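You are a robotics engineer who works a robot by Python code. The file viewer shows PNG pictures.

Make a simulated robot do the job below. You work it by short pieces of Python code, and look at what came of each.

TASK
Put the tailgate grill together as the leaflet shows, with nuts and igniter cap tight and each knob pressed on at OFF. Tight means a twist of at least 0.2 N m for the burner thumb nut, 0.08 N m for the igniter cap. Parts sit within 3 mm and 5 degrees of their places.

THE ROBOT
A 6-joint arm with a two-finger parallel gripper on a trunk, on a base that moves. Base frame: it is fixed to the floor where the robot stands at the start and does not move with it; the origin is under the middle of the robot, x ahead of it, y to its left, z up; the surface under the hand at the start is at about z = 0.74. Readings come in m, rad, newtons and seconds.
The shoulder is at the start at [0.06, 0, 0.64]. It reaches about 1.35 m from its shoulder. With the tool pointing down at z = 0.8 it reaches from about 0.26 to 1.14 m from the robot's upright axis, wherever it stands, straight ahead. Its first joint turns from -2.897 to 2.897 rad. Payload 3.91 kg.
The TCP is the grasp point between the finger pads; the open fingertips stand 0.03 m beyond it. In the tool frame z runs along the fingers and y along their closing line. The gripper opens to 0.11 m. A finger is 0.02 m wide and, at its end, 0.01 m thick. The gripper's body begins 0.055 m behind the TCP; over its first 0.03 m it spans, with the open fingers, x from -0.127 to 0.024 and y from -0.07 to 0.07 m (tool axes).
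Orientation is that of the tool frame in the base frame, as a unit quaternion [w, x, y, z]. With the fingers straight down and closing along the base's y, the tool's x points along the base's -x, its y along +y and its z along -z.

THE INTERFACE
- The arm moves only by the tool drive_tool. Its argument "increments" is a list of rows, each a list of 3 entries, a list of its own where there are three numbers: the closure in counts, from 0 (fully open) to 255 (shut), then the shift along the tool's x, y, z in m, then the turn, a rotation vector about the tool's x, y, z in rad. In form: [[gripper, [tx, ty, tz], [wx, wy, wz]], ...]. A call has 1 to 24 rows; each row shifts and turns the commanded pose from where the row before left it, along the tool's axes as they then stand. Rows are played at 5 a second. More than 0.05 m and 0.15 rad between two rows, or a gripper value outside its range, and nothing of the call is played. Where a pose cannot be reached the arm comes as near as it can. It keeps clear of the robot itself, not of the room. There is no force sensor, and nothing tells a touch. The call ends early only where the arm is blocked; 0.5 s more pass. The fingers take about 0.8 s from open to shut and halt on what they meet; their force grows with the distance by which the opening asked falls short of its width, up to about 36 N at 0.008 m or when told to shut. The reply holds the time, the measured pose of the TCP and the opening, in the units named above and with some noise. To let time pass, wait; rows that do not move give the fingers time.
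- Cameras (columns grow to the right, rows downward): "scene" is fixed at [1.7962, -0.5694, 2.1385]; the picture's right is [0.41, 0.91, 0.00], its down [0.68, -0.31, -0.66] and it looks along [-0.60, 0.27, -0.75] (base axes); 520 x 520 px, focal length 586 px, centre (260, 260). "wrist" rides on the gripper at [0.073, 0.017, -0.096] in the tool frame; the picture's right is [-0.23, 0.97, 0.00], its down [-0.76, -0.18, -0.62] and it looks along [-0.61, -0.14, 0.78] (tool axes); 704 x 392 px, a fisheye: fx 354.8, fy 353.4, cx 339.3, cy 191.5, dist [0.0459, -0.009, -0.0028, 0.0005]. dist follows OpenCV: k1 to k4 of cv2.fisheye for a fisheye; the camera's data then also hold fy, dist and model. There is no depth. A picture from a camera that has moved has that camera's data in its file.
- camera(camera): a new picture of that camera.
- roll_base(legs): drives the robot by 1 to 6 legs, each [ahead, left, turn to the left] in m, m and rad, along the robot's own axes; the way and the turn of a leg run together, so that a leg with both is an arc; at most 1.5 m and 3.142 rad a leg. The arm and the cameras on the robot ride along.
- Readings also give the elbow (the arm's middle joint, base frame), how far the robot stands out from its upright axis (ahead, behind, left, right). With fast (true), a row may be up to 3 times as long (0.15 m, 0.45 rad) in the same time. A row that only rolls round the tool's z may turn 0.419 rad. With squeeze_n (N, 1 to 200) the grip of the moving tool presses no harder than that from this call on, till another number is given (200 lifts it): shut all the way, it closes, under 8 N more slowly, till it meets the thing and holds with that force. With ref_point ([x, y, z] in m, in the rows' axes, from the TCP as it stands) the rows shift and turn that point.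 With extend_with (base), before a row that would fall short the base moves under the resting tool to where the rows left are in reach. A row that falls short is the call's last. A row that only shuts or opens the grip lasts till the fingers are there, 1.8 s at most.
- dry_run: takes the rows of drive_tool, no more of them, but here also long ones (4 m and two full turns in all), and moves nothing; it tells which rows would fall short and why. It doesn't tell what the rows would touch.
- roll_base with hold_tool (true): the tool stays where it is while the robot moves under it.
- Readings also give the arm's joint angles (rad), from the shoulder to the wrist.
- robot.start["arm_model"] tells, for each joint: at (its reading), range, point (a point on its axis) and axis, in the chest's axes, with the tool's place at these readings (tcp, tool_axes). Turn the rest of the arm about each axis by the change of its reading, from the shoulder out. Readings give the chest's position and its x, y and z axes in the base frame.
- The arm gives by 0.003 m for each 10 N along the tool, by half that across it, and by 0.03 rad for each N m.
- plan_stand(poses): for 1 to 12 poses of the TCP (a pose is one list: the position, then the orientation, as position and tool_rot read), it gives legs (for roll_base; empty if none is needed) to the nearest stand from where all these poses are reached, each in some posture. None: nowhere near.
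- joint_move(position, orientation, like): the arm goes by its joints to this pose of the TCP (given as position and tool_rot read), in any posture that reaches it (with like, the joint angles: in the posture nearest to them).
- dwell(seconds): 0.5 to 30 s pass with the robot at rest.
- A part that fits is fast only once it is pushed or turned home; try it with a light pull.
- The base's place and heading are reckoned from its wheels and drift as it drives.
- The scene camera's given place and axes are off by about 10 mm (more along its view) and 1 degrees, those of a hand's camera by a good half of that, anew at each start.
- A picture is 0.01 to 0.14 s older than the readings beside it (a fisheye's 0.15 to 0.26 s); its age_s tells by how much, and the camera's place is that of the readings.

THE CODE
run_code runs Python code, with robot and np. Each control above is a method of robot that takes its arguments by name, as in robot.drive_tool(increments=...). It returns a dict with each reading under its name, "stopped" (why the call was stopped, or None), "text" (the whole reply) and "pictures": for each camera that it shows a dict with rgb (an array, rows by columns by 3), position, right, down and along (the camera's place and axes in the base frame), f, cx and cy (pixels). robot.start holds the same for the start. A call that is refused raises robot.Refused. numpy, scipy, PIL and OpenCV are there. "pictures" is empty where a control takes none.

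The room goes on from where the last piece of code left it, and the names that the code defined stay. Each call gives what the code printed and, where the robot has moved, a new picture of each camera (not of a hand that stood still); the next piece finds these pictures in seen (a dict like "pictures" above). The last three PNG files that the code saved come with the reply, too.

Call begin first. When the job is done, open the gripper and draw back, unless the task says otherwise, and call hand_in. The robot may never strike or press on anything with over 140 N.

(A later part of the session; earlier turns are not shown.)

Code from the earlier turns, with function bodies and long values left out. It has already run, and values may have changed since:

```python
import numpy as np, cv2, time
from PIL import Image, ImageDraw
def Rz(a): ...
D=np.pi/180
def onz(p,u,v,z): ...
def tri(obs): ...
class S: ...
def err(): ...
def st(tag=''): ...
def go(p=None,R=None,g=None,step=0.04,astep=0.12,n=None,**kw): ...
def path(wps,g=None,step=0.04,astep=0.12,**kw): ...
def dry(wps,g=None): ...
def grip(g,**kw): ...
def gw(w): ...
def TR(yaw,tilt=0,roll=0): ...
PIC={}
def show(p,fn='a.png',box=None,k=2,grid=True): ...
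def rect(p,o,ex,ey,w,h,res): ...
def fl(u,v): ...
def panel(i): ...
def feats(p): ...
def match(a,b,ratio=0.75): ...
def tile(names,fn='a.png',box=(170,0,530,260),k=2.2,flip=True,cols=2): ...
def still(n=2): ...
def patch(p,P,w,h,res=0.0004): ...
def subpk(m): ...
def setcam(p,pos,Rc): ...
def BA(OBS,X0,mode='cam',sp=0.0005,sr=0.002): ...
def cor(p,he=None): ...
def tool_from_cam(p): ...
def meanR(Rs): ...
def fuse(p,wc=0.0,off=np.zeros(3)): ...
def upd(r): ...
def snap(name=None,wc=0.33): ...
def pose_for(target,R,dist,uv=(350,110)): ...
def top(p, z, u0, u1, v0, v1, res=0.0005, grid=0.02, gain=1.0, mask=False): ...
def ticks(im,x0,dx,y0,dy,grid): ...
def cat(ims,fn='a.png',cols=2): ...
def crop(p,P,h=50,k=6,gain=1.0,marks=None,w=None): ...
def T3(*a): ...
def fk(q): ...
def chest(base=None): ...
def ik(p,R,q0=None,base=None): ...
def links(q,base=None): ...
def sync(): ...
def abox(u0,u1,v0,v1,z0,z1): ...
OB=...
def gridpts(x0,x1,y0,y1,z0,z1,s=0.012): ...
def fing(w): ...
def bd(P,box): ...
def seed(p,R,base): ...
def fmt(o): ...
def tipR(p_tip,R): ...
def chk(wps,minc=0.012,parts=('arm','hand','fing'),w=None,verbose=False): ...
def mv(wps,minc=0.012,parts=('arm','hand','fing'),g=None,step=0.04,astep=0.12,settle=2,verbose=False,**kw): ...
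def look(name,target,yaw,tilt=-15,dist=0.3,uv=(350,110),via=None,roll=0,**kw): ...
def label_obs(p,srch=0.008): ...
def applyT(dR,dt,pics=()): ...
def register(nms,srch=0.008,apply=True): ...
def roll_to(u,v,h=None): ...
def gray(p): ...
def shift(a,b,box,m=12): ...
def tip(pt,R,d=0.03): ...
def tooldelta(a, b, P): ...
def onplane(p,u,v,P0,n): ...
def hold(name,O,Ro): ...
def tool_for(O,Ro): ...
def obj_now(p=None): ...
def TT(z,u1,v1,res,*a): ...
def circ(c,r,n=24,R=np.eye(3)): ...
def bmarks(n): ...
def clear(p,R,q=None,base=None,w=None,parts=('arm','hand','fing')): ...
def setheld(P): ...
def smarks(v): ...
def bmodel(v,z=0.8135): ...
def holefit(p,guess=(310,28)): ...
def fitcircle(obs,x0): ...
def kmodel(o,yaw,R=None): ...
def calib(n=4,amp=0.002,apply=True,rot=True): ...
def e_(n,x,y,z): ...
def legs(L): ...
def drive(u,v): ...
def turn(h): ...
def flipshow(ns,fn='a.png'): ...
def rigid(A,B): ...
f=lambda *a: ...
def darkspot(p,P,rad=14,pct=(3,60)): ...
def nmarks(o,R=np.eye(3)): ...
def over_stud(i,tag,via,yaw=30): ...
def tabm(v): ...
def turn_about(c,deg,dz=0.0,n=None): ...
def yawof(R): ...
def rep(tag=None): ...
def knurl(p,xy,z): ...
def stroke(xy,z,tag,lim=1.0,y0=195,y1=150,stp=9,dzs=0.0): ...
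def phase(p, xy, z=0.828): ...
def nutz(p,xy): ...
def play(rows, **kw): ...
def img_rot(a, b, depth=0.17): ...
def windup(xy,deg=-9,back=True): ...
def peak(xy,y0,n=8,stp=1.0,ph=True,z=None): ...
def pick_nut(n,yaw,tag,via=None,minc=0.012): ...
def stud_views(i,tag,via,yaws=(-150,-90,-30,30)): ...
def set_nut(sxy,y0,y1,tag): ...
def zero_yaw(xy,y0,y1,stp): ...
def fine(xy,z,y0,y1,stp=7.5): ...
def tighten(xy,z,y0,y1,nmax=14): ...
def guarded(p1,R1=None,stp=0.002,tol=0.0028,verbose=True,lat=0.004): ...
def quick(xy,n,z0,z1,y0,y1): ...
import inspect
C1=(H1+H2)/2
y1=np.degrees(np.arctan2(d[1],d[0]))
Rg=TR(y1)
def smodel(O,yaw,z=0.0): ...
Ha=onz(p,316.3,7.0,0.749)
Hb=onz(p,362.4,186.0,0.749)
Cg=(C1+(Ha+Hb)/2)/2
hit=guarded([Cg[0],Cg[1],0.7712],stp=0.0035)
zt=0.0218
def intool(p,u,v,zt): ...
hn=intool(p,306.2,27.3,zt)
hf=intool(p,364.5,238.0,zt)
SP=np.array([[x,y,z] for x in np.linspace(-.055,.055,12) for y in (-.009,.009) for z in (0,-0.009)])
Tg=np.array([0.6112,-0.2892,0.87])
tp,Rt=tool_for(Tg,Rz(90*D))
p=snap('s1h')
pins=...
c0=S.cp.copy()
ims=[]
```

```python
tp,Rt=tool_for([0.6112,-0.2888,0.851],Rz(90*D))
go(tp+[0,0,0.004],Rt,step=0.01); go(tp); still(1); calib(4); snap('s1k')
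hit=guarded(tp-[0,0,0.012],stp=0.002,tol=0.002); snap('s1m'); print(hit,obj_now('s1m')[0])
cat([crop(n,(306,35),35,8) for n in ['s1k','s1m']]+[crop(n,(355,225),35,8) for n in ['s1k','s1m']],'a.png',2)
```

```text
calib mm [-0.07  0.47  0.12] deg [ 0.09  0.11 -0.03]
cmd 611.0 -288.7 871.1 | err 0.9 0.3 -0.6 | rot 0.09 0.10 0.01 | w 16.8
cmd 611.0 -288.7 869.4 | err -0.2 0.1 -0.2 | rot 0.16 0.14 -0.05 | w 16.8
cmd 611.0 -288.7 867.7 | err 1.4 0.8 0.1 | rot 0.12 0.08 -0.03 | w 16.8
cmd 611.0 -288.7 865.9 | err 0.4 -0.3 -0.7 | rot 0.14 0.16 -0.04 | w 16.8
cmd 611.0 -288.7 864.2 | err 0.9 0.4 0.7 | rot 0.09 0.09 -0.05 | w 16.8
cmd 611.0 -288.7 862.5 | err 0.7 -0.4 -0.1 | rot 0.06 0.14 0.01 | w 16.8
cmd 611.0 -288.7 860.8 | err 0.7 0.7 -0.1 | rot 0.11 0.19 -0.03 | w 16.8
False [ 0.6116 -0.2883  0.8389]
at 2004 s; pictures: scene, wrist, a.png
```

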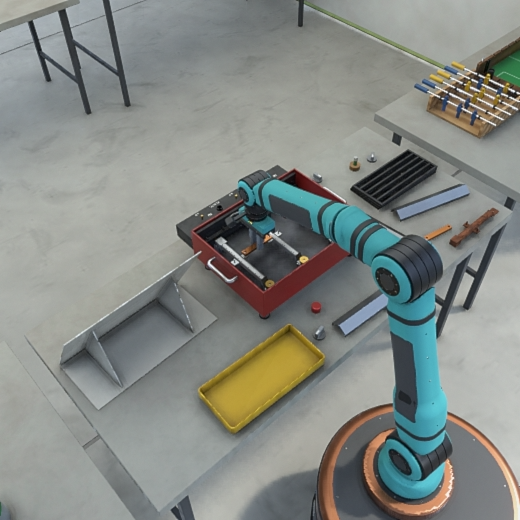

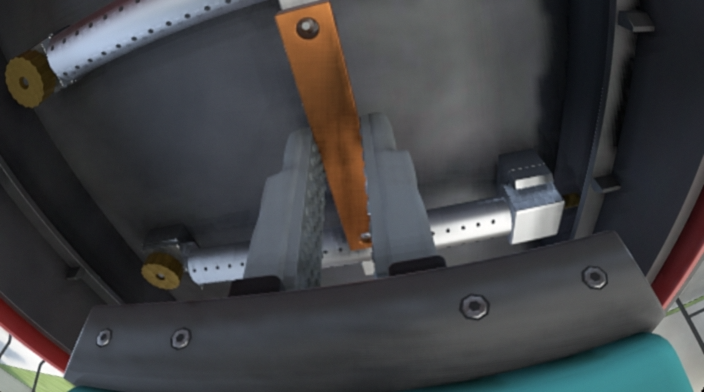

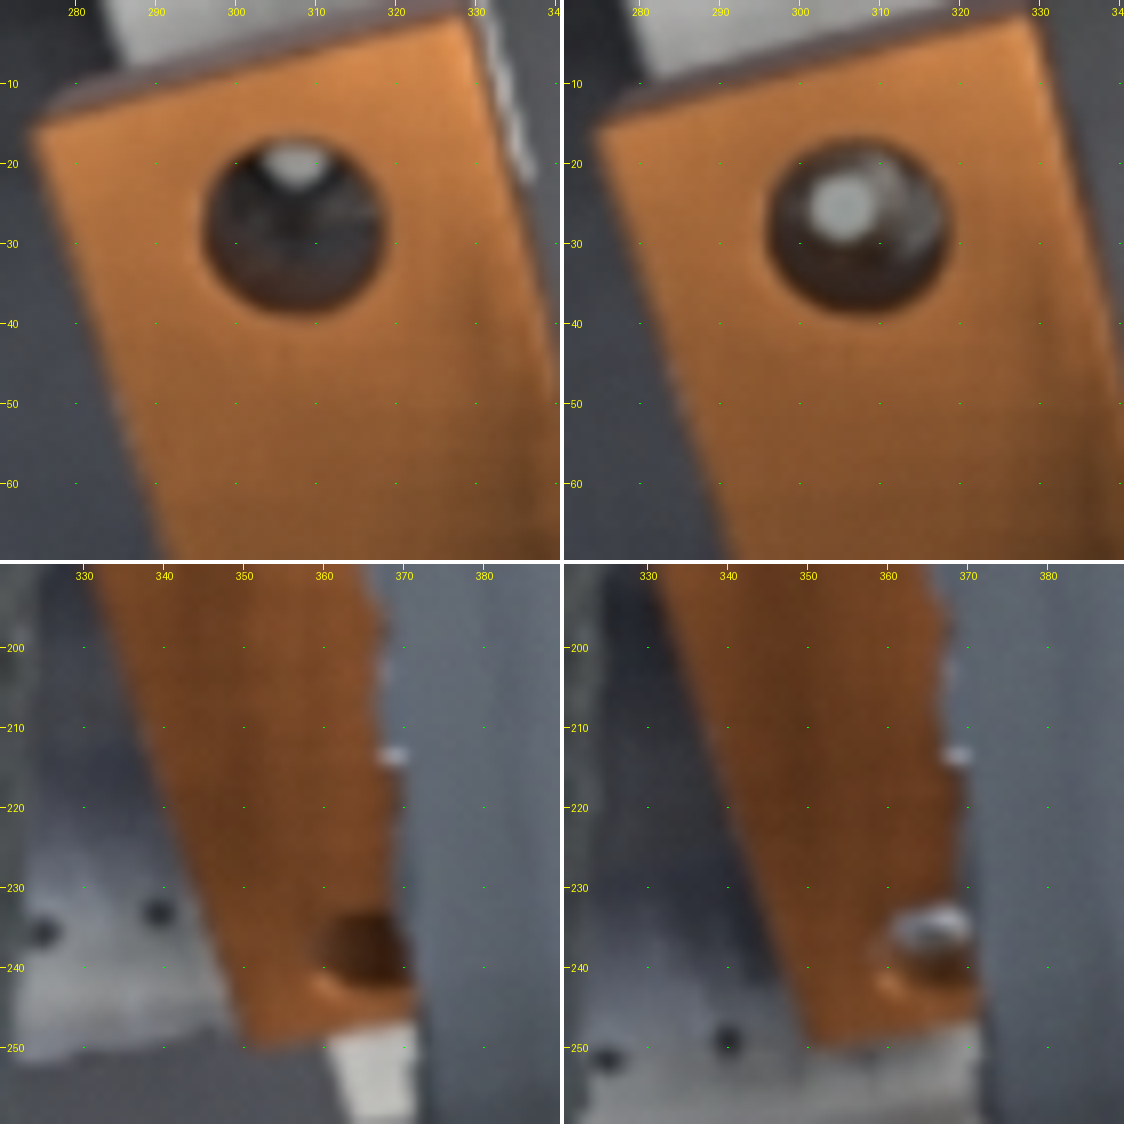

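```python
hit=guarded(S.cp-[0,0,0.0105],stp=0.0015,tol=0.0014); snap('s1n'); print(hit,obj_now('s1n')[0])
cat([crop(n,(306,35),35,8) for n in ['s1m','s1n']]+[crop(n,(355,225),35,8) for n in ['s1m','s1n']],'a.png',2)
```

```text
cmd 611.0 -288.7 859.3 | err 0.4 0.6 0.8 | rot 0.10 0.19 -0.02 | w 16.8
cmd 611.0 -288.7 857.8 | err 0.4 0.6 0.2 | rot 0.09 0.19 -0.04 | w 16.8
cmd 611.0 -288.7 856.3 | err 1.6 -0.9 -0.3 | rot 0.15 0.12 -0.04 | w 16.8
cmd 611.0 -288.7 854.8 | err 1.0 1.2 0.3 | rot 0.16 0.09 -0.02 | w 16.8
cmd 611.0 -288.7 853.3 | err 0.4 1.2 1.5 | rot 0.23 0.04 -0.03 | w 16.8
True [ 0.6115 -0.288   0.8325]
at 2008 s; pictures: scene, wrist, a.png
```

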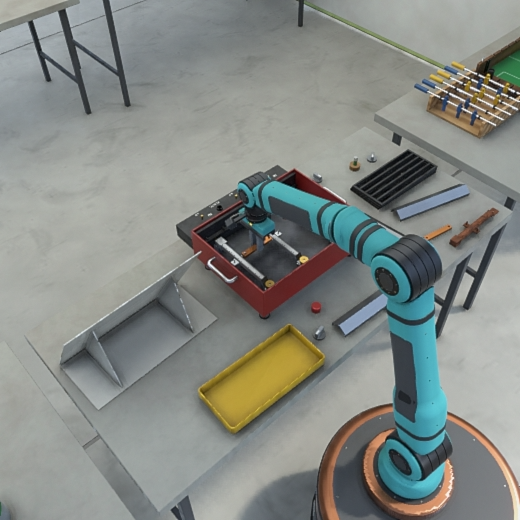

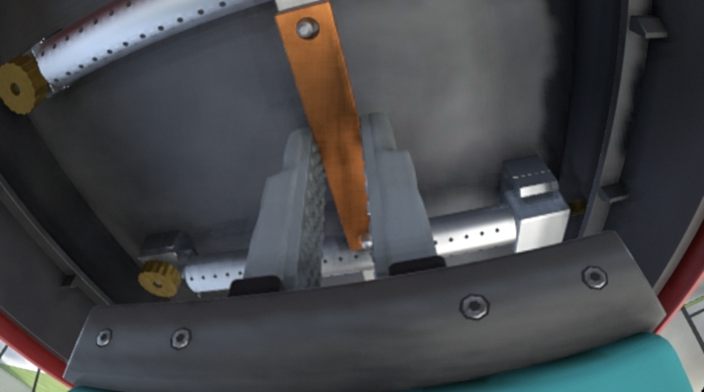

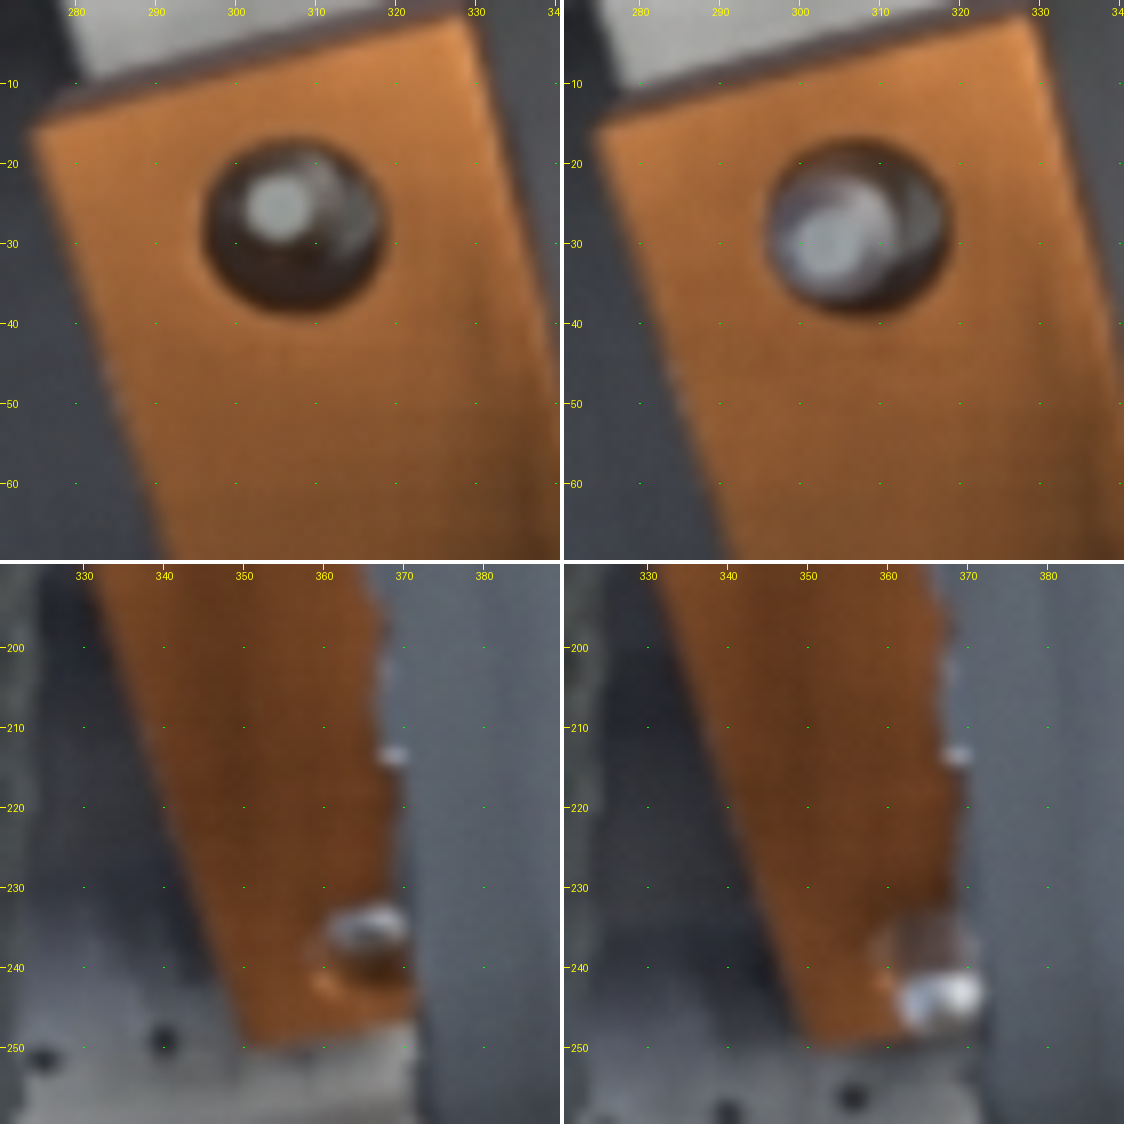

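```python
hit=guarded(S.cp-[0,0,0.0012],stp=0.0012,tol=0.0025); snap('s1p')
grip(gw(0.035)); still(2); snap('s1q'); S.held=None
go(S.cp+[0,0,0.03],step=0.01); still(1); snap('s1r')
cat([crop(n,(306,35),35,6) for n in ['s1n','s1p','s1q']]+[crop(n,(355,225),35,6) for n in ['s1n','s1p','s1q']],'a.png',3)
OB['strR']=abox(0.602,0.620,-0.344,-0.234,0.822,0.837)
```

```text
cmd 611.0 -288.7 852.1 | err 0.7 1.2 2.7 | rot 0.23 0.03 -0.00 | w 16.8
at 2011 s; pictures: scene, wrist, a.png
```

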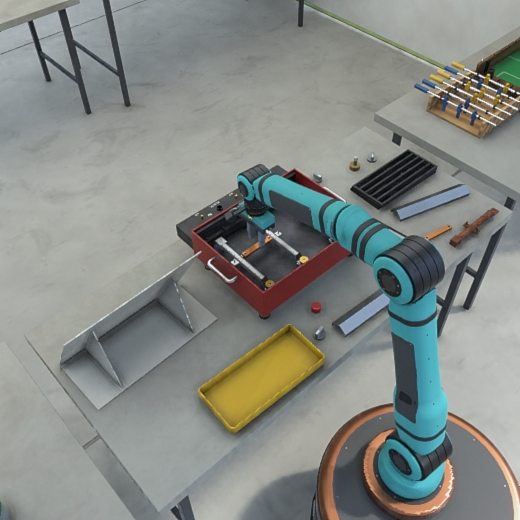

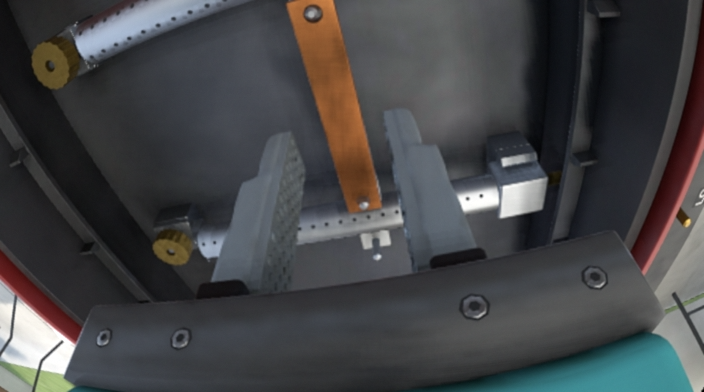

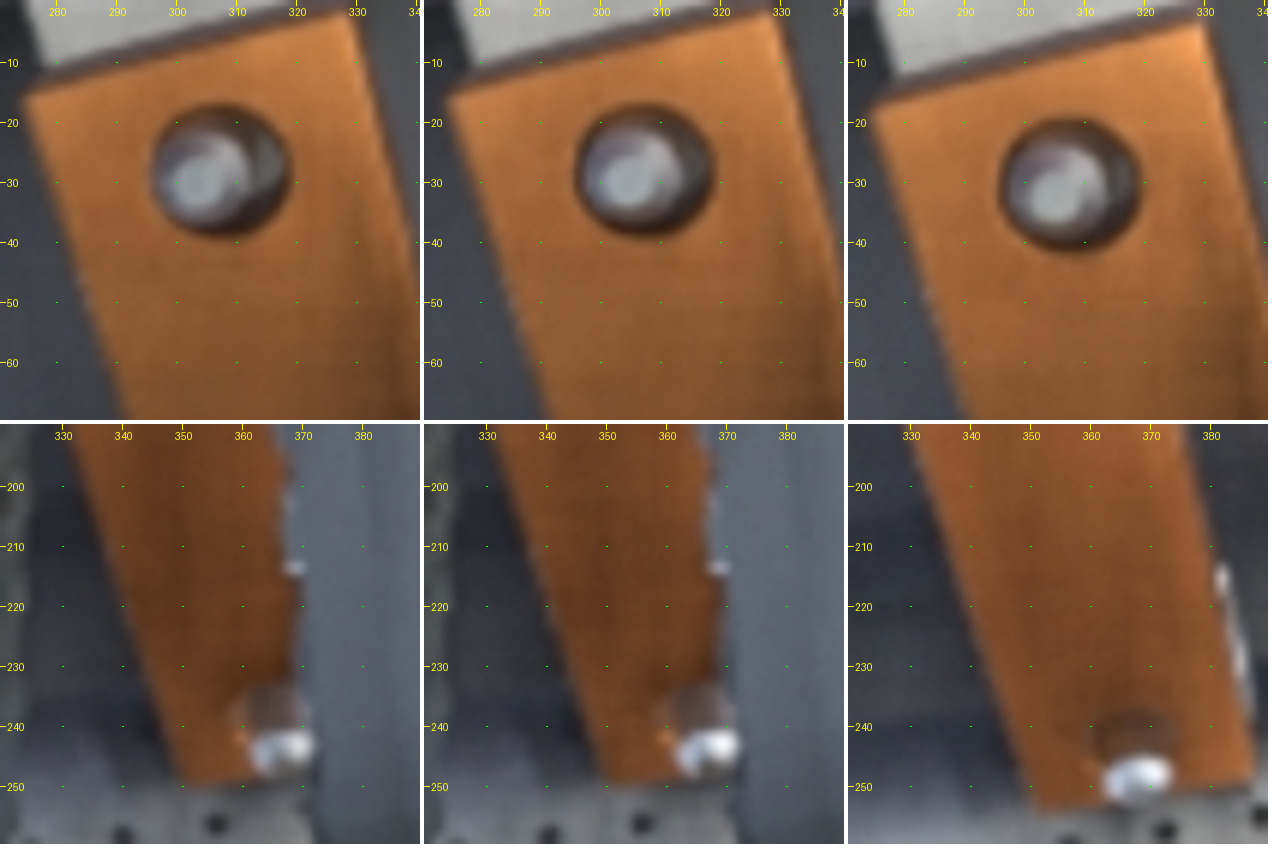

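```python
OB['tent1']=abox(0.93,1.02,-0.30,0.02,0.74,0.768); OB['tent2']=abox(0.59,0.94,0.06,0.18,0.74,0.768); OB['tent3']=abox(0.74,0.88,0.19,0.51,0.74,0.768)
OB['grates']=abox(0.555,0.735,0.18,0.52,0.74,0.79); OB['rusty']=abox(0.96,1.03,0.22,0.50,0.74,0.785)
mv([([S.cp[0],S.cp[1],1.0],S.cR),([0.80,0.05,1.0],TR(120))],g=0)
look('O2',[0.92,0.24,0.749],170,-15,0.22,(350,110),verbose=True)
look('O3',[0.92,0.24,0.749],170,15,0.22,(350,110),verbose=True)
cat([Image.fromarray(PIC['O2']['rgb']),Image.fromarray(PIC['O3']['rgb'])],'a.png',1)
cat([top(n,0.749,0.86,0.98,0.16,0.32,0.00025) for n in ['O2','O3']],'b.png',2)
```

```text
clear: arm 169(rusty) hand 88(grates) fing 48(rusty)
clear: arm 142(rusty) hand 106(rusty) fing 28(rusty)
at 2020 s; pictures: scene, wrist, a.png, b.png
```

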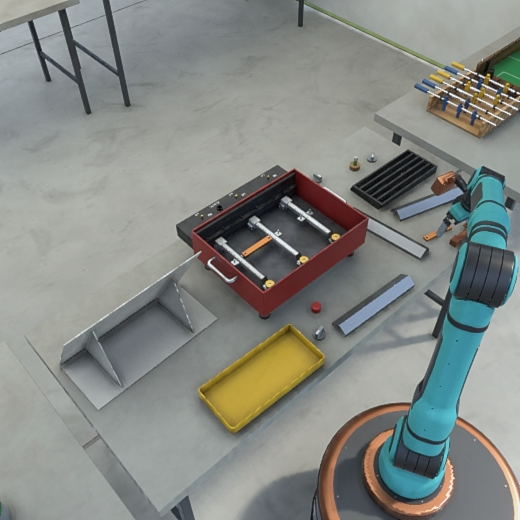

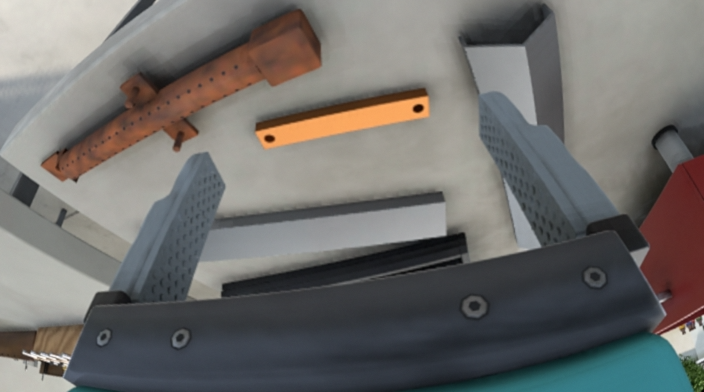

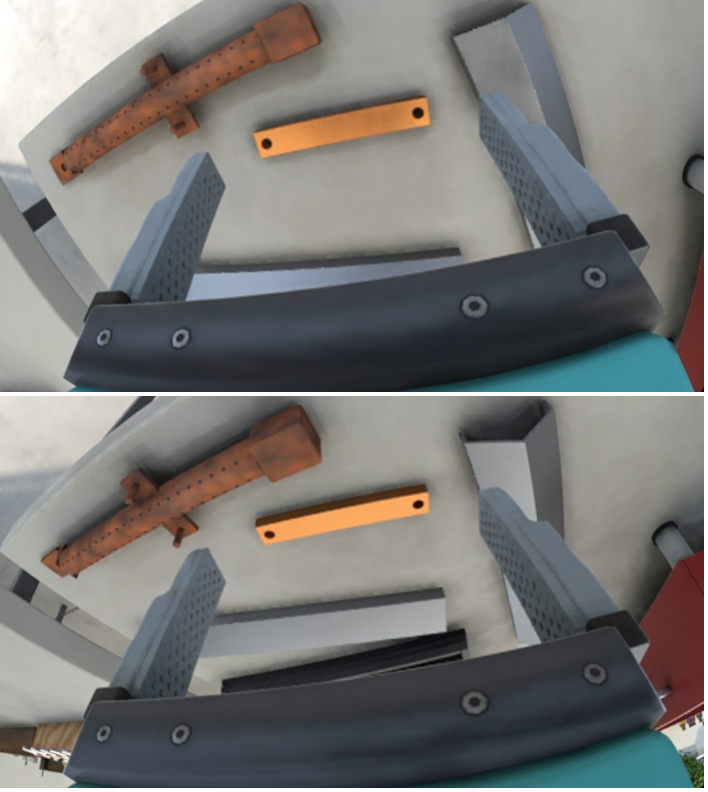

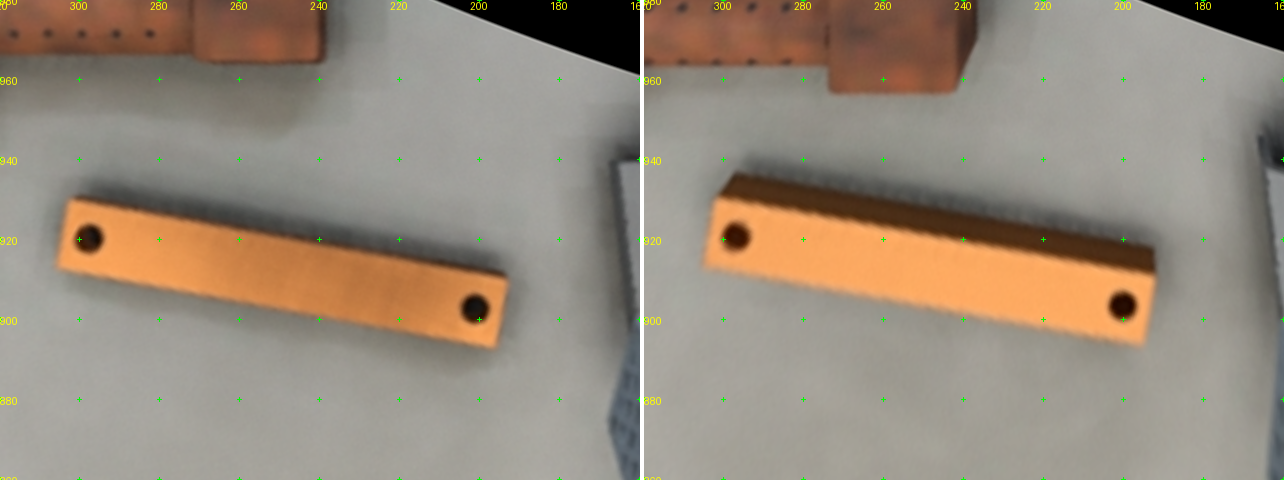

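```python
H1=TT(0.749,0.98,0.32,0.00025,'O2',89,238,'O3',736-644,236); H2=TT(0.749,0.98,0.32,0.00025,'O2',475,308.5,'O3',1123-644,305)
C2=(H1+H2)/2; C2[2]=0.749; d=H2-H1; y2=np.degrees(np.arctan2(d[1],d[0]))%360; print(C2,y2,np.linalg.norm(d))
Rg=TR(y2)
mv([([C2[0],C2[1],0.88],TR(180)),([C2[0],C2[1],0.87],Rg),([C2[0],C2[1],0.805],Rg)],g=gw(0.04),verbose=True)
calib(4); p=snap('s2a')
cat([crop(p,(340,100),100,4,marks=smodel(C2,y2),w=100)],'a.png',1)
```

```text
[920.1 297.7 748. ] [0.4, 0.4]
[902.3 200.6 747.4] [0.7, 0.7]
[0.9112 0.2491 0.749 ] 259.59969627898295 0.09877663389113911
clear: arm 115(rusty) hand 75(rusty) fing -10(rusty)
Traceback (most recent call last):
  File "code122", line 5, in <module>
    mv([([C2[0],C2[1],0.88],TR(180)),([C2[0],C2[1],0.87],Rg),([C2[0],C2[1],0.805],Rg)],g=gw(0.04),verbose=True)
    ~~^^^^^^^^^^^^^^^^^^^^^^^^^^^^^^^^^^^^^^^^^^^^^^^^^^^^^^^^^^^^^^^^^^^^^^^^^^^^^^^^^^^^^^^^^^^^^^^^^^^^^^^^^
  File "code32", line 18, in mv
    chk(wps,minc,parts,None if g is None else max(S.w,0.11*(1-g/255)),verbose)
    ~~~^^^^^^^^^^^^^^^^^^^^^^^^^^^^^^^^^^^^^^^^^^^^^^^^^^^^^^^^^^^^^^^^^^^^^^^
  File "code32", line 15, in chk
    if v[0]<minc: raise RuntimeError('clearance %s %s'%(k,v))
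                  ^^^^^^^^^^^^^^^^^^^^^^^^^^^^^^^^^^^^^^^^^^^
RuntimeError: clearance fing (np.float64(-0.009999999999999953), 'rusty', array([0.9112, 0.2491, 0.805 ]))
at 2020 s; pictures: none, as the robot has not moved
```

```python
mv([([C2[0],C2[1],0.88],TR(180))],g=gw(0.04))
mv([([C2[0],C2[1],0.87],Rg),([C2[0],C2[1],0.805],Rg)],verbose=True)
calib(4); p=snap('s2a')
cat([crop(p,(340,100),100,4,marks=smodel(C2,y2),w=100)],'a.png',1)
```

```text
clear: arm 115(rusty) hand 75(rusty) fing 7(tent3)
Traceback (most recent call last):
  File "code123", line 3, in <module>
    mv([([C2[0],C2[1],0.87],Rg),([C2[0],C2[1],0.805],Rg)],verbose=True)
    ~~^^^^^^^^^^^^^^^^^^^^^^^^^^^^^^^^^^^^^^^^^^^^^^^^^^^^^^^^^^^^^^^^^
  File "code32", line 18, in mv
    chk(wps,minc,parts,None if g is None else max(S.w,0.11*(1-g/255)),verbose)
    ~~~^^^^^^^^^^^^^^^^^^^^^^^^^^^^^^^^^^^^^^^^^^^^^^^^^^^^^^^^^^^^^^^^^^^^^^^
  File "code32", line 15, in chk
    if v[0]<minc: raise RuntimeError('clearance %s %s'%(k,v))
                  ^^^^^^^^^^^^^^^^^^^^^^^^^^^^^^^^^^^^^^^^^^^
RuntimeError: clearance fing (np.float64(0.007000000000000006), 'tent3', array([0.9112, 0.2491, 0.805 ]))
at 2022 s; pictures: scene, wrist
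```

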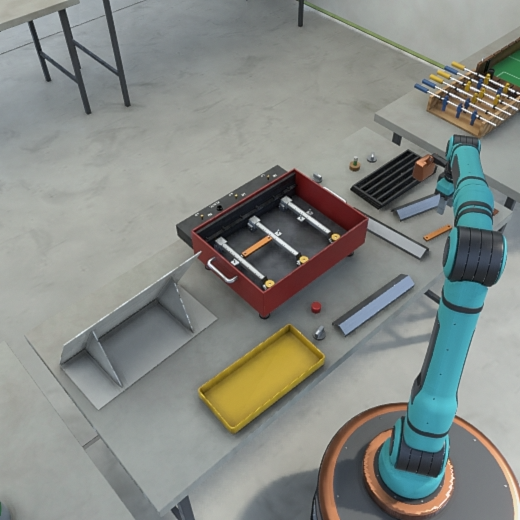

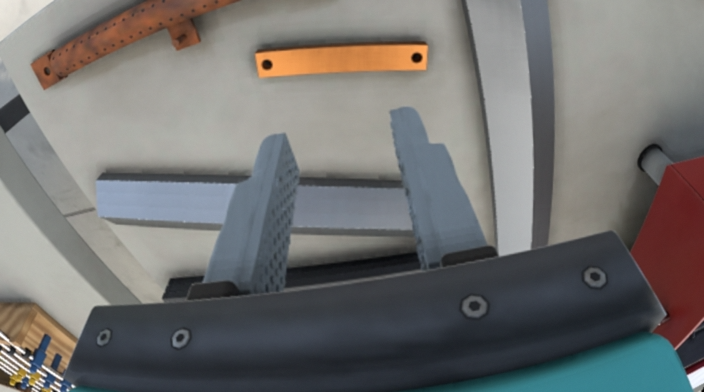

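```python
p=snap('O4')
cat([top(p,0.75,0.70,1.0,0.05,0.55,0.0005)],'a.png',1)
```

```text
at 2022 s; pictures: a.png
```

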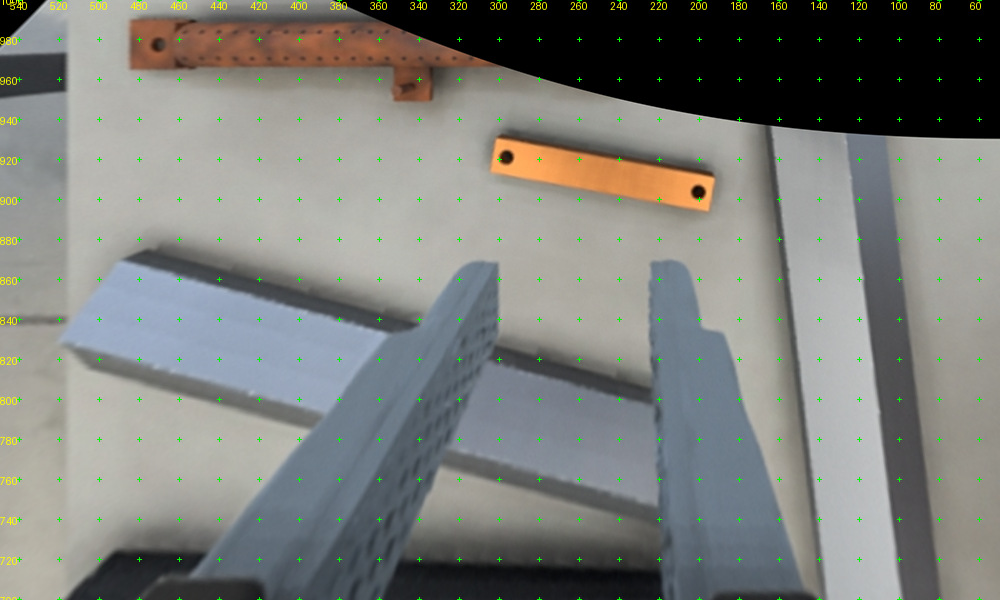

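```python
OB['tent3']=abox(0.74,0.835,0.19,0.34,0.74,0.768); OB['tent3b']=abox(0.78,0.88,0.34,0.51,0.74,0.768)
mv([([C2[0],C2[1],0.87],Rg),([C2[0],C2[1],0.805],Rg)],verbose=True)
calib(4); p=snap('s2a')
cat([crop(p,(340,100),100,4,marks=smodel(C2,y2),w=100)],'a.png',1)
```

```text
clear: arm 115(rusty) hand 75(rusty) fing 17(rusty)
calib mm [ 0.41 -1.15 -0.08] deg [-0.1  -0.1   0.15]
at 2030 s; pictures: scene, wrist, a.png
```

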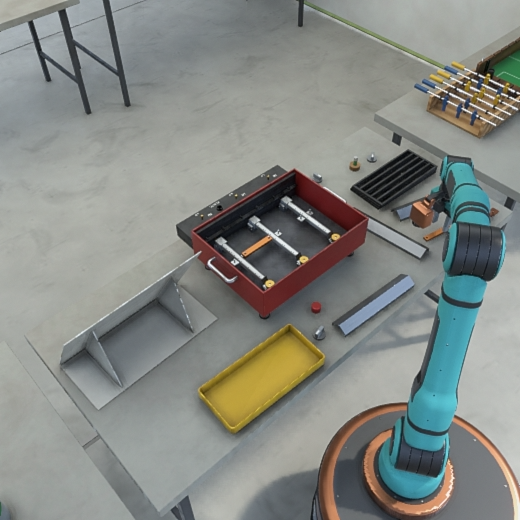

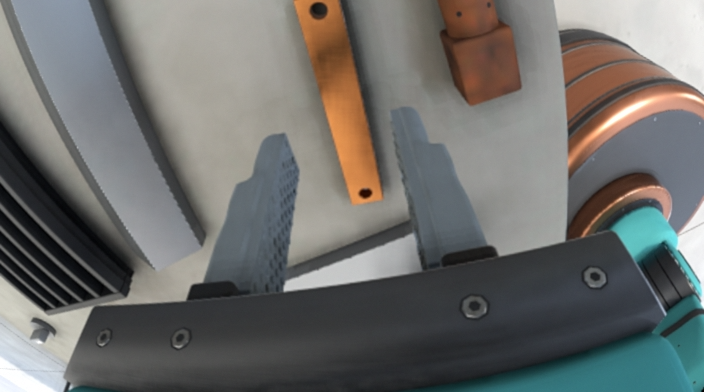

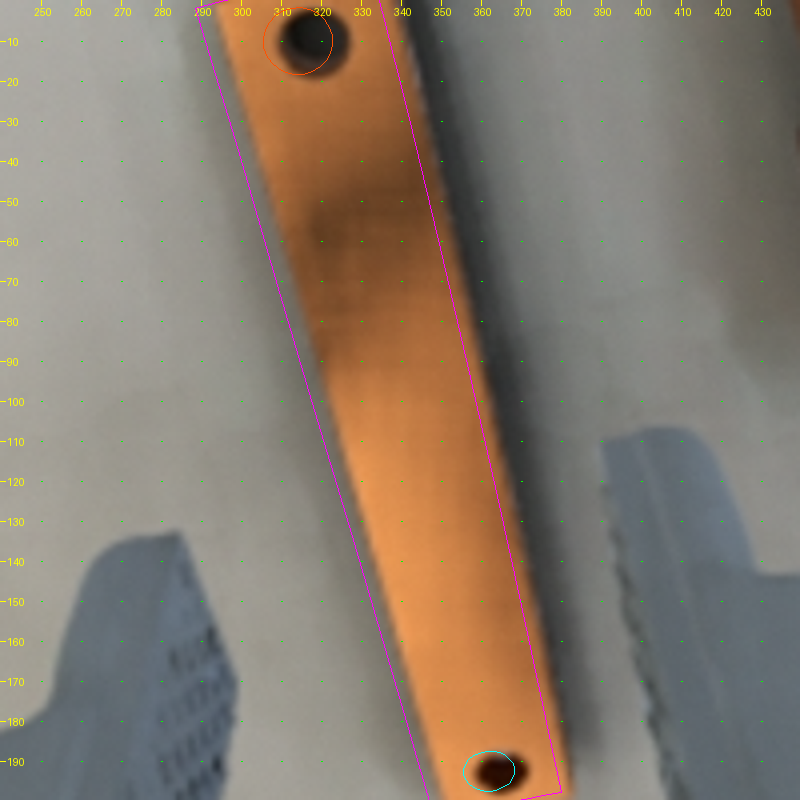

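```python
Ha=onz(p,317.7,10.5,0.749); Hb=onz(p,365.0,193.0,0.749); print(Ha,Hb,(Ha+Hb)/2-C2)
Cg=(Ha+Hb)/2; d=Hb-Ha; y2=np.degrees(np.arctan2(d[1],d[0]))%360; print(y2); Rg=TR(y2)
go([Cg[0],Cg[1],0.778],Rg,step=0.012); still(1)
hit=guarded([Cg[0],Cg[1],0.7712],stp=0.0035); print(hit)
snap('s2o')
grip(255); still(2); print(S.w)
p=snap('s2c'); print(S.mp-S.cp)
go(S.cp+[0,0,0.02],step=0.008); still(2); p=snap('s2l'); print(S.w)
cat([crop(n,(306,35),35,8) for n in ['s1l','s2l']]+[crop(n,(355,225),35,8) for n in ['s1l','s2l']],'a.png',2)
```

```text
[0.9213 0.2965 0.749 ] [0.9038 0.2    0.749 ] [ 0.0013 -0.0009  0.    ]
259.7365756713703
cmd 912.5 248.3 774.6 | err -0.1 -0.5 -0.1 | rot -0.15 -0.12 0.00 | w 40.0
cmd 912.5 248.3 771.2 | err -0.9 0.6 0.4 | rot -0.12 -0.11 -0.05 | w 40.0
False
0.0167
[-0.0005 -0.0005 -0.0004]
0.0167
at 2036 s; pictures: scene, wrist, a.png
```

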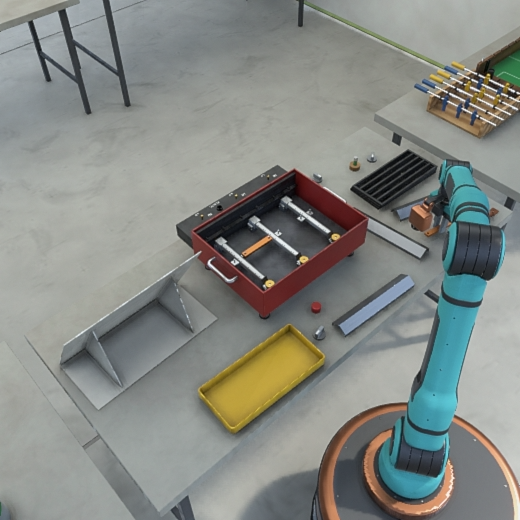

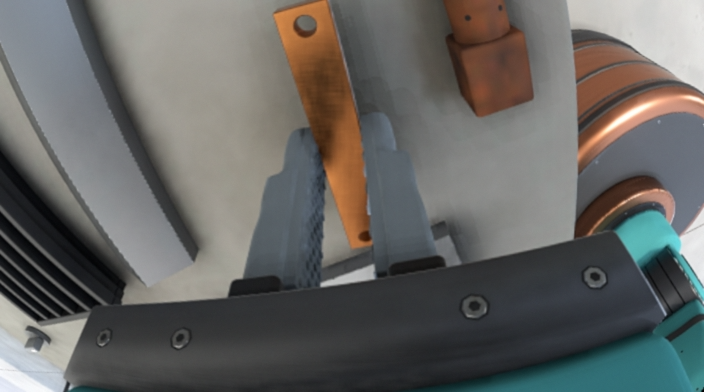

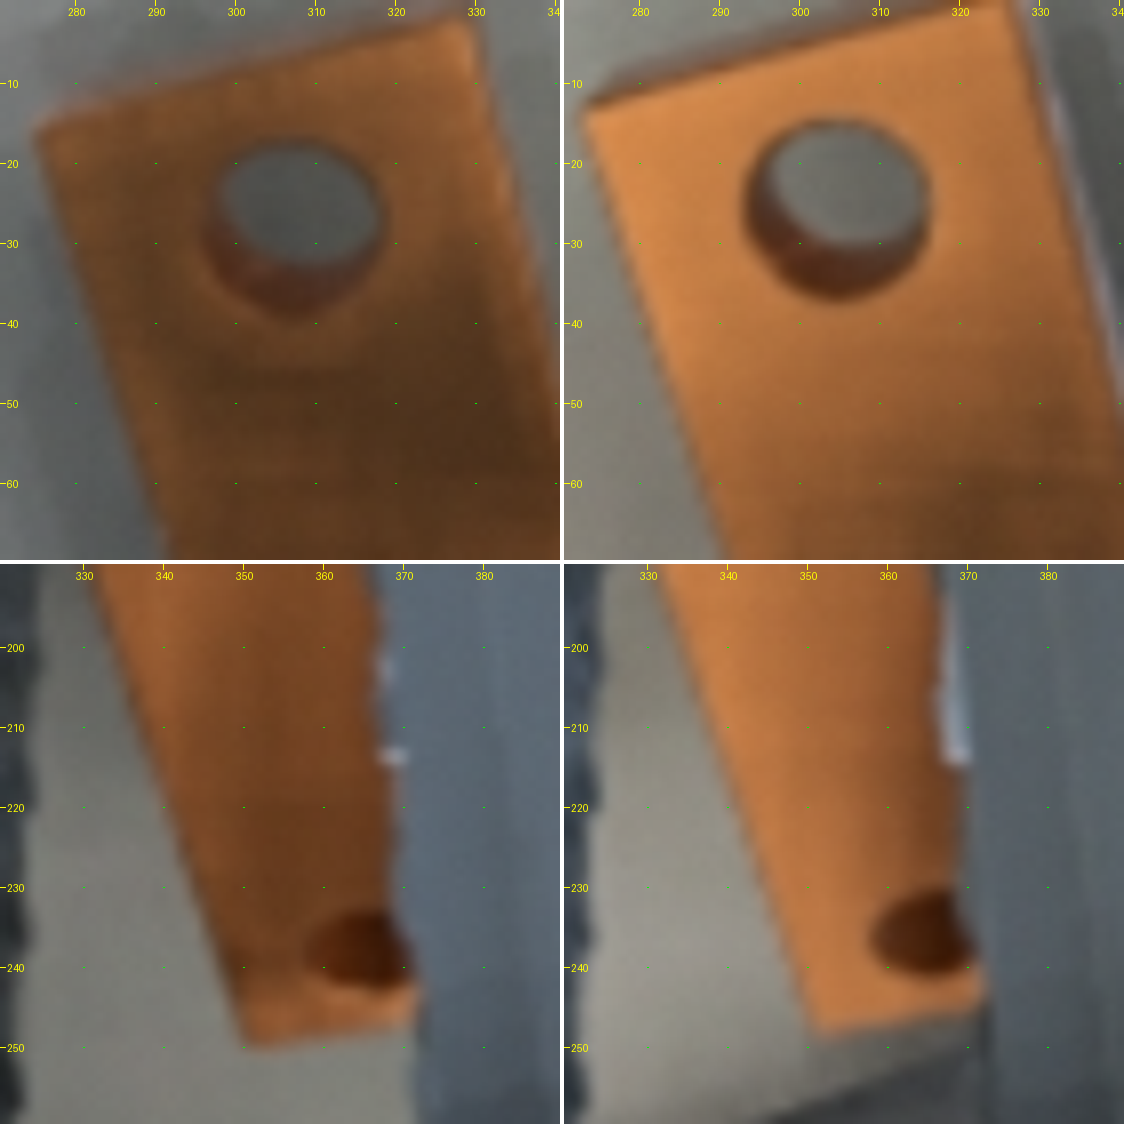

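```python
p=PIC['s2l']; zt=0.0222
hn=intool(p,304.7,25.5,zt); hf=intool(p,365.2,236.0,zt); print(hn,hf)
ya=np.arctan2(hn[1]-hf[1],hn[0]-hf[0]); print(ya/D)
S.ho=np.array([hn[0]-0.049,(hn[1]+hf[1])/2,zt]); S.hR=Rz(ya*0.7)@TR(0).T
setheld(SP)
Tg=np.array([0.6109,-0.1483,0.858])
tp,Rt=tool_for(Tg,Rz(270*D)); print(tp,yawof(Rt))
mv([([S.cp[0],S.cp[1],0.99],S.cR),([tp[0],tp[1],0.99],Rt),(tp,Rt)],verbose=True,minc=0.009)
calib(4); c0=S.cp.copy()
go(c0+[-0.022,0.012,0],step=0.01); still(2); snap('s2i')
go(c0+[0.022,0.012,0],step=0.01); still(2); snap('s2j')
ims=[]
for n in ['s2i','s2j']:
    for k in (0,1): ims.append(crop(n,pins[k],25,12,marks=[circ(pins[k],0.0025),circ(pins[k]-[0,0,0.014],0.0025)]))
cat(ims,'a.png',2)
```

```text
[ 0.0498 -0.0006  0.0222] [-0.0483 -0.0001  0.0222]
-0.29472368023859064
[ 0.6112 -0.1491  0.8802] 269.79369342383296
clear: arm 117(wallF) hand 69(wallF) fing 28(rusty) held 16(bL)
calib mm [-0.51  0.76  0.8 ] deg [-0.37 -0.05 -0.26]
at 2049 s; pictures: scene, wrist, a.png
```

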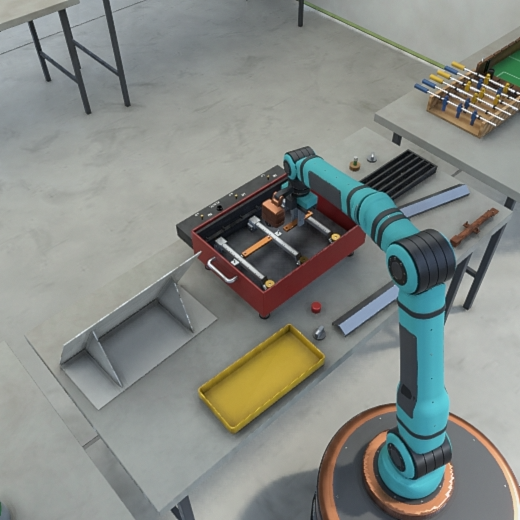

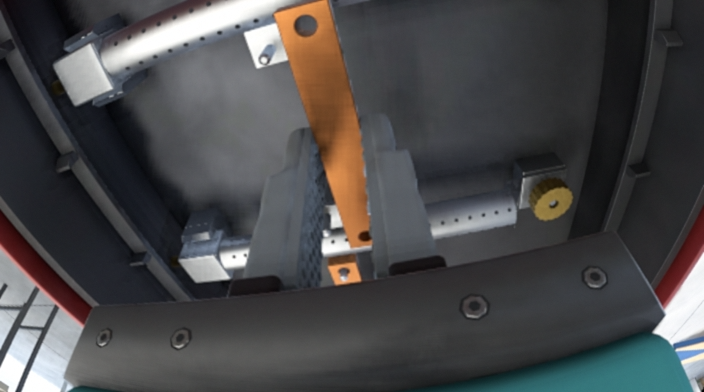

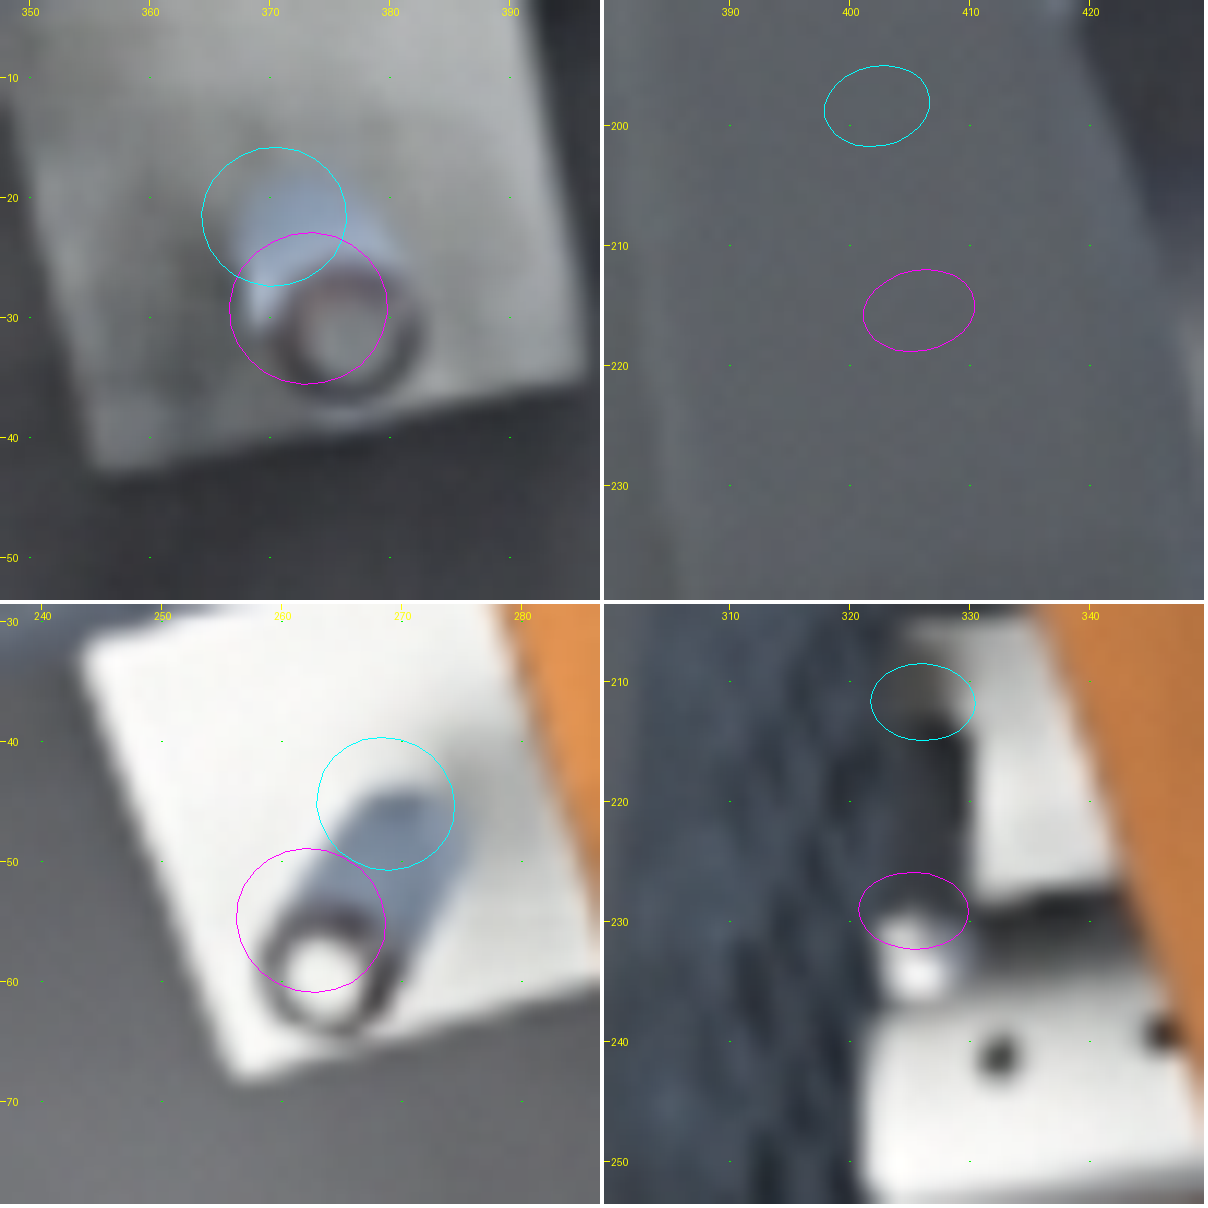

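```python
Pa=T3('s2i',376.5,31.3,'s2j',263.3,59.6); Pa1=onz(PIC['s2i'],376.5,31.3,0.8375); Pa2=onz(PIC['s2j'],263.3,59.6,0.8375); Pb=onz(PIC['s2j'],326.0,233.5,0.8375); print(Pa1,Pa2,Pb)
Pa=(Pa1+Pa2)/2; Cc=(Pa+Pb)/2; print(Cc)
tp,Rt=tool_for([Cc[0],Pa[1]-0.049,0.851],Rz(270*D))
go(tp+[0,0,0.004],Rt,step=0.01); go(tp); still(1); calib(4); snap('s2k')
hit=guarded(tp-[0,0,0.011],stp=0.002,tol=0.002); snap('s2m'); print(hit,obj_now('s2m')[0])
cat([crop(n,(306,35),35,8) for n in ['s2k','s2m']]+[crop(n,(355,225),35,8) for n in ['s2k','s2m']],'a.png',2)
```

```text
[611.9 -99.5 840.4] [1.2, 1.1]
[ 0.612  -0.0998  0.8375] [ 0.611  -0.1007  0.8375] [ 0.6106 -0.2     0.8375]
[ 0.611  -0.1501  0.8375]
calib mm [-0.09 -0.92 -0.42] deg [-0.06  0.28  0.22]
cmd 611.4 -150.1 871.4 | err 0.5 0.0 -0.7 | rot -0.10 0.25 0.25 | w 16.7
cmd 611.4 -150.1 869.5 | err 0.2 0.0 0.8 | rot -0.05 0.26 0.24 | w 16.7
cmd 611.4 -150.1 867.7 | err -0.2 0.5 0.4 | rot -0.03 0.30 0.23 | w 16.7
cmd 611.4 -150.1 865.9 | err -0.1 0.9 0.1 | rot -0.08 0.25 0.20 | w 16.7
cmd 611.3 -150.1 864.0 | err -0.0 -0.2 0.4 | rot -0.02 0.27 0.24 | w 16.7
cmd 611.3 -150.0 862.2 | err -0.1 0.6 0.2 | rot -0.02 0.29 0.25 | w 16.7
False [ 0.6108 -0.1488  0.8401]
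at 2060 s; pictures: scene, wrist, a.png
```

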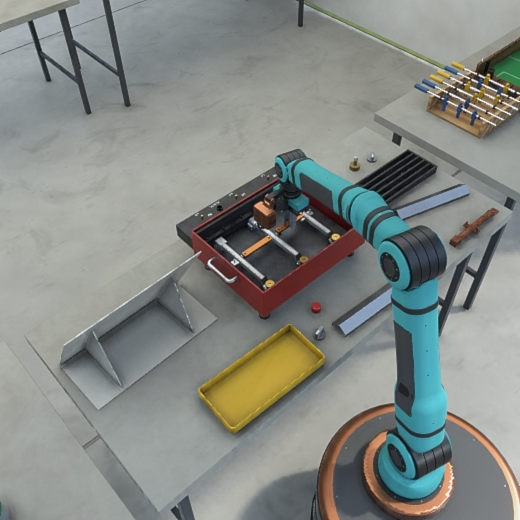

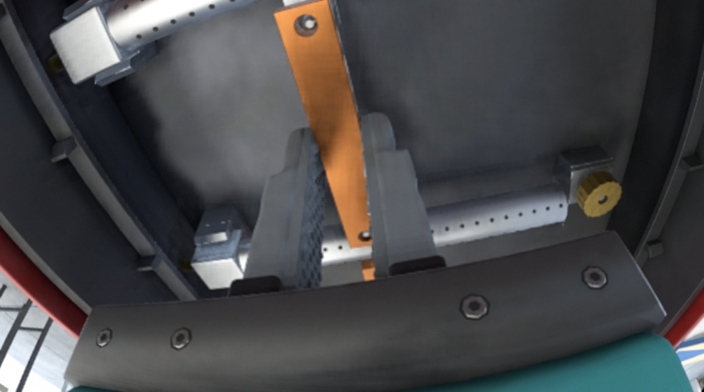

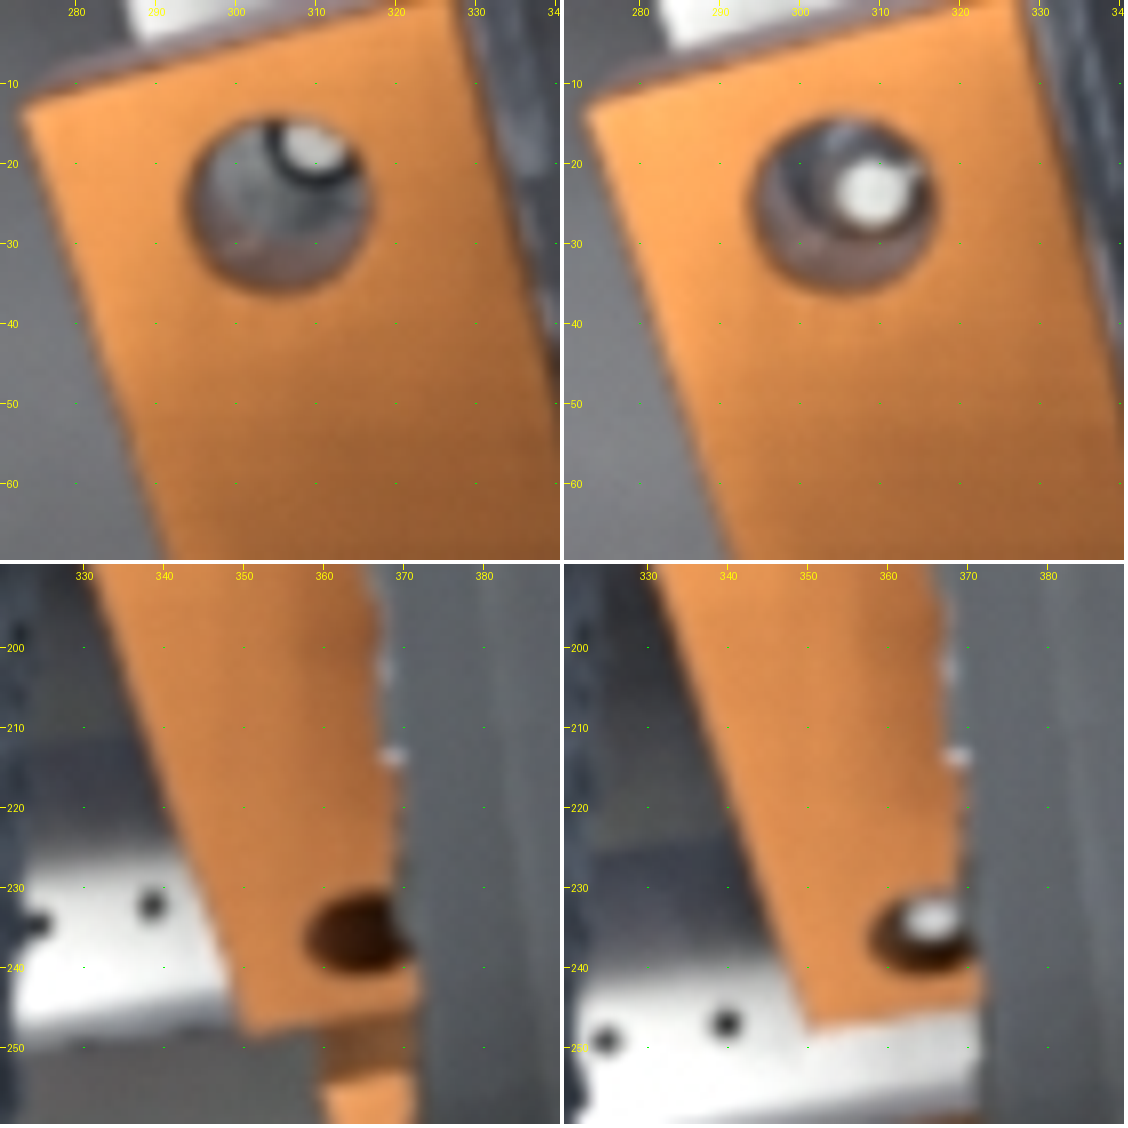

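```python
go(S.cp+[0.0007,0,0],Rz(-0.4*D)@S.cR)
hit=guarded(S.cp-[0,0,0.0095],stp=0.0016,tol=0.0016); snap('s2n'); print(hit,obj_now('s2n')[0])
grip(gw(0.035)); still(2); snap('s2q'); S.held=None
go(S.cp+[0,0,0.03],step=0.01); still(1); snap('s2r')
cat([crop(n,(306,35),35,6) for n in ['s2m','s2n','s2q']]+[crop(n,(355,225),35,6) for n in ['s2m','s2n','s2q']],'a.png',3)
OB['strL']=abox(0.602,0.620,-0.205,-0.094,0.822,0.837)
```

```text
cmd 612.0 -150.0 860.6 | err 0.0 -0.5 0.1 | rot -0.02 0.18 0.17 | w 16.7
cmd 612.0 -150.0 859.0 | err 0.8 0.8 0.0 | rot -0.05 0.16 0.20 | w 16.7
cmd 612.0 -150.0 857.5 | err 1.1 -0.3 0.0 | rot -0.03 0.19 0.17 | w 16.7
cmd 612.0 -150.0 855.9 | err -0.1 -0.3 0.3 | rot -0.07 0.18 0.23 | w 16.7
cmd 612.0 -150.0 854.3 | err 0.7 -0.3 0.1 | rot -0.06 0.15 0.21 | w 16.7
cmd 612.0 -150.0 852.7 | err 0.8 -0.3 1.7 | rot -0.06 0.13 0.21 | w 16.7
True [ 0.6122 -0.1495  0.8317]
at 2067 s; pictures: scene, wrist, a.png
```

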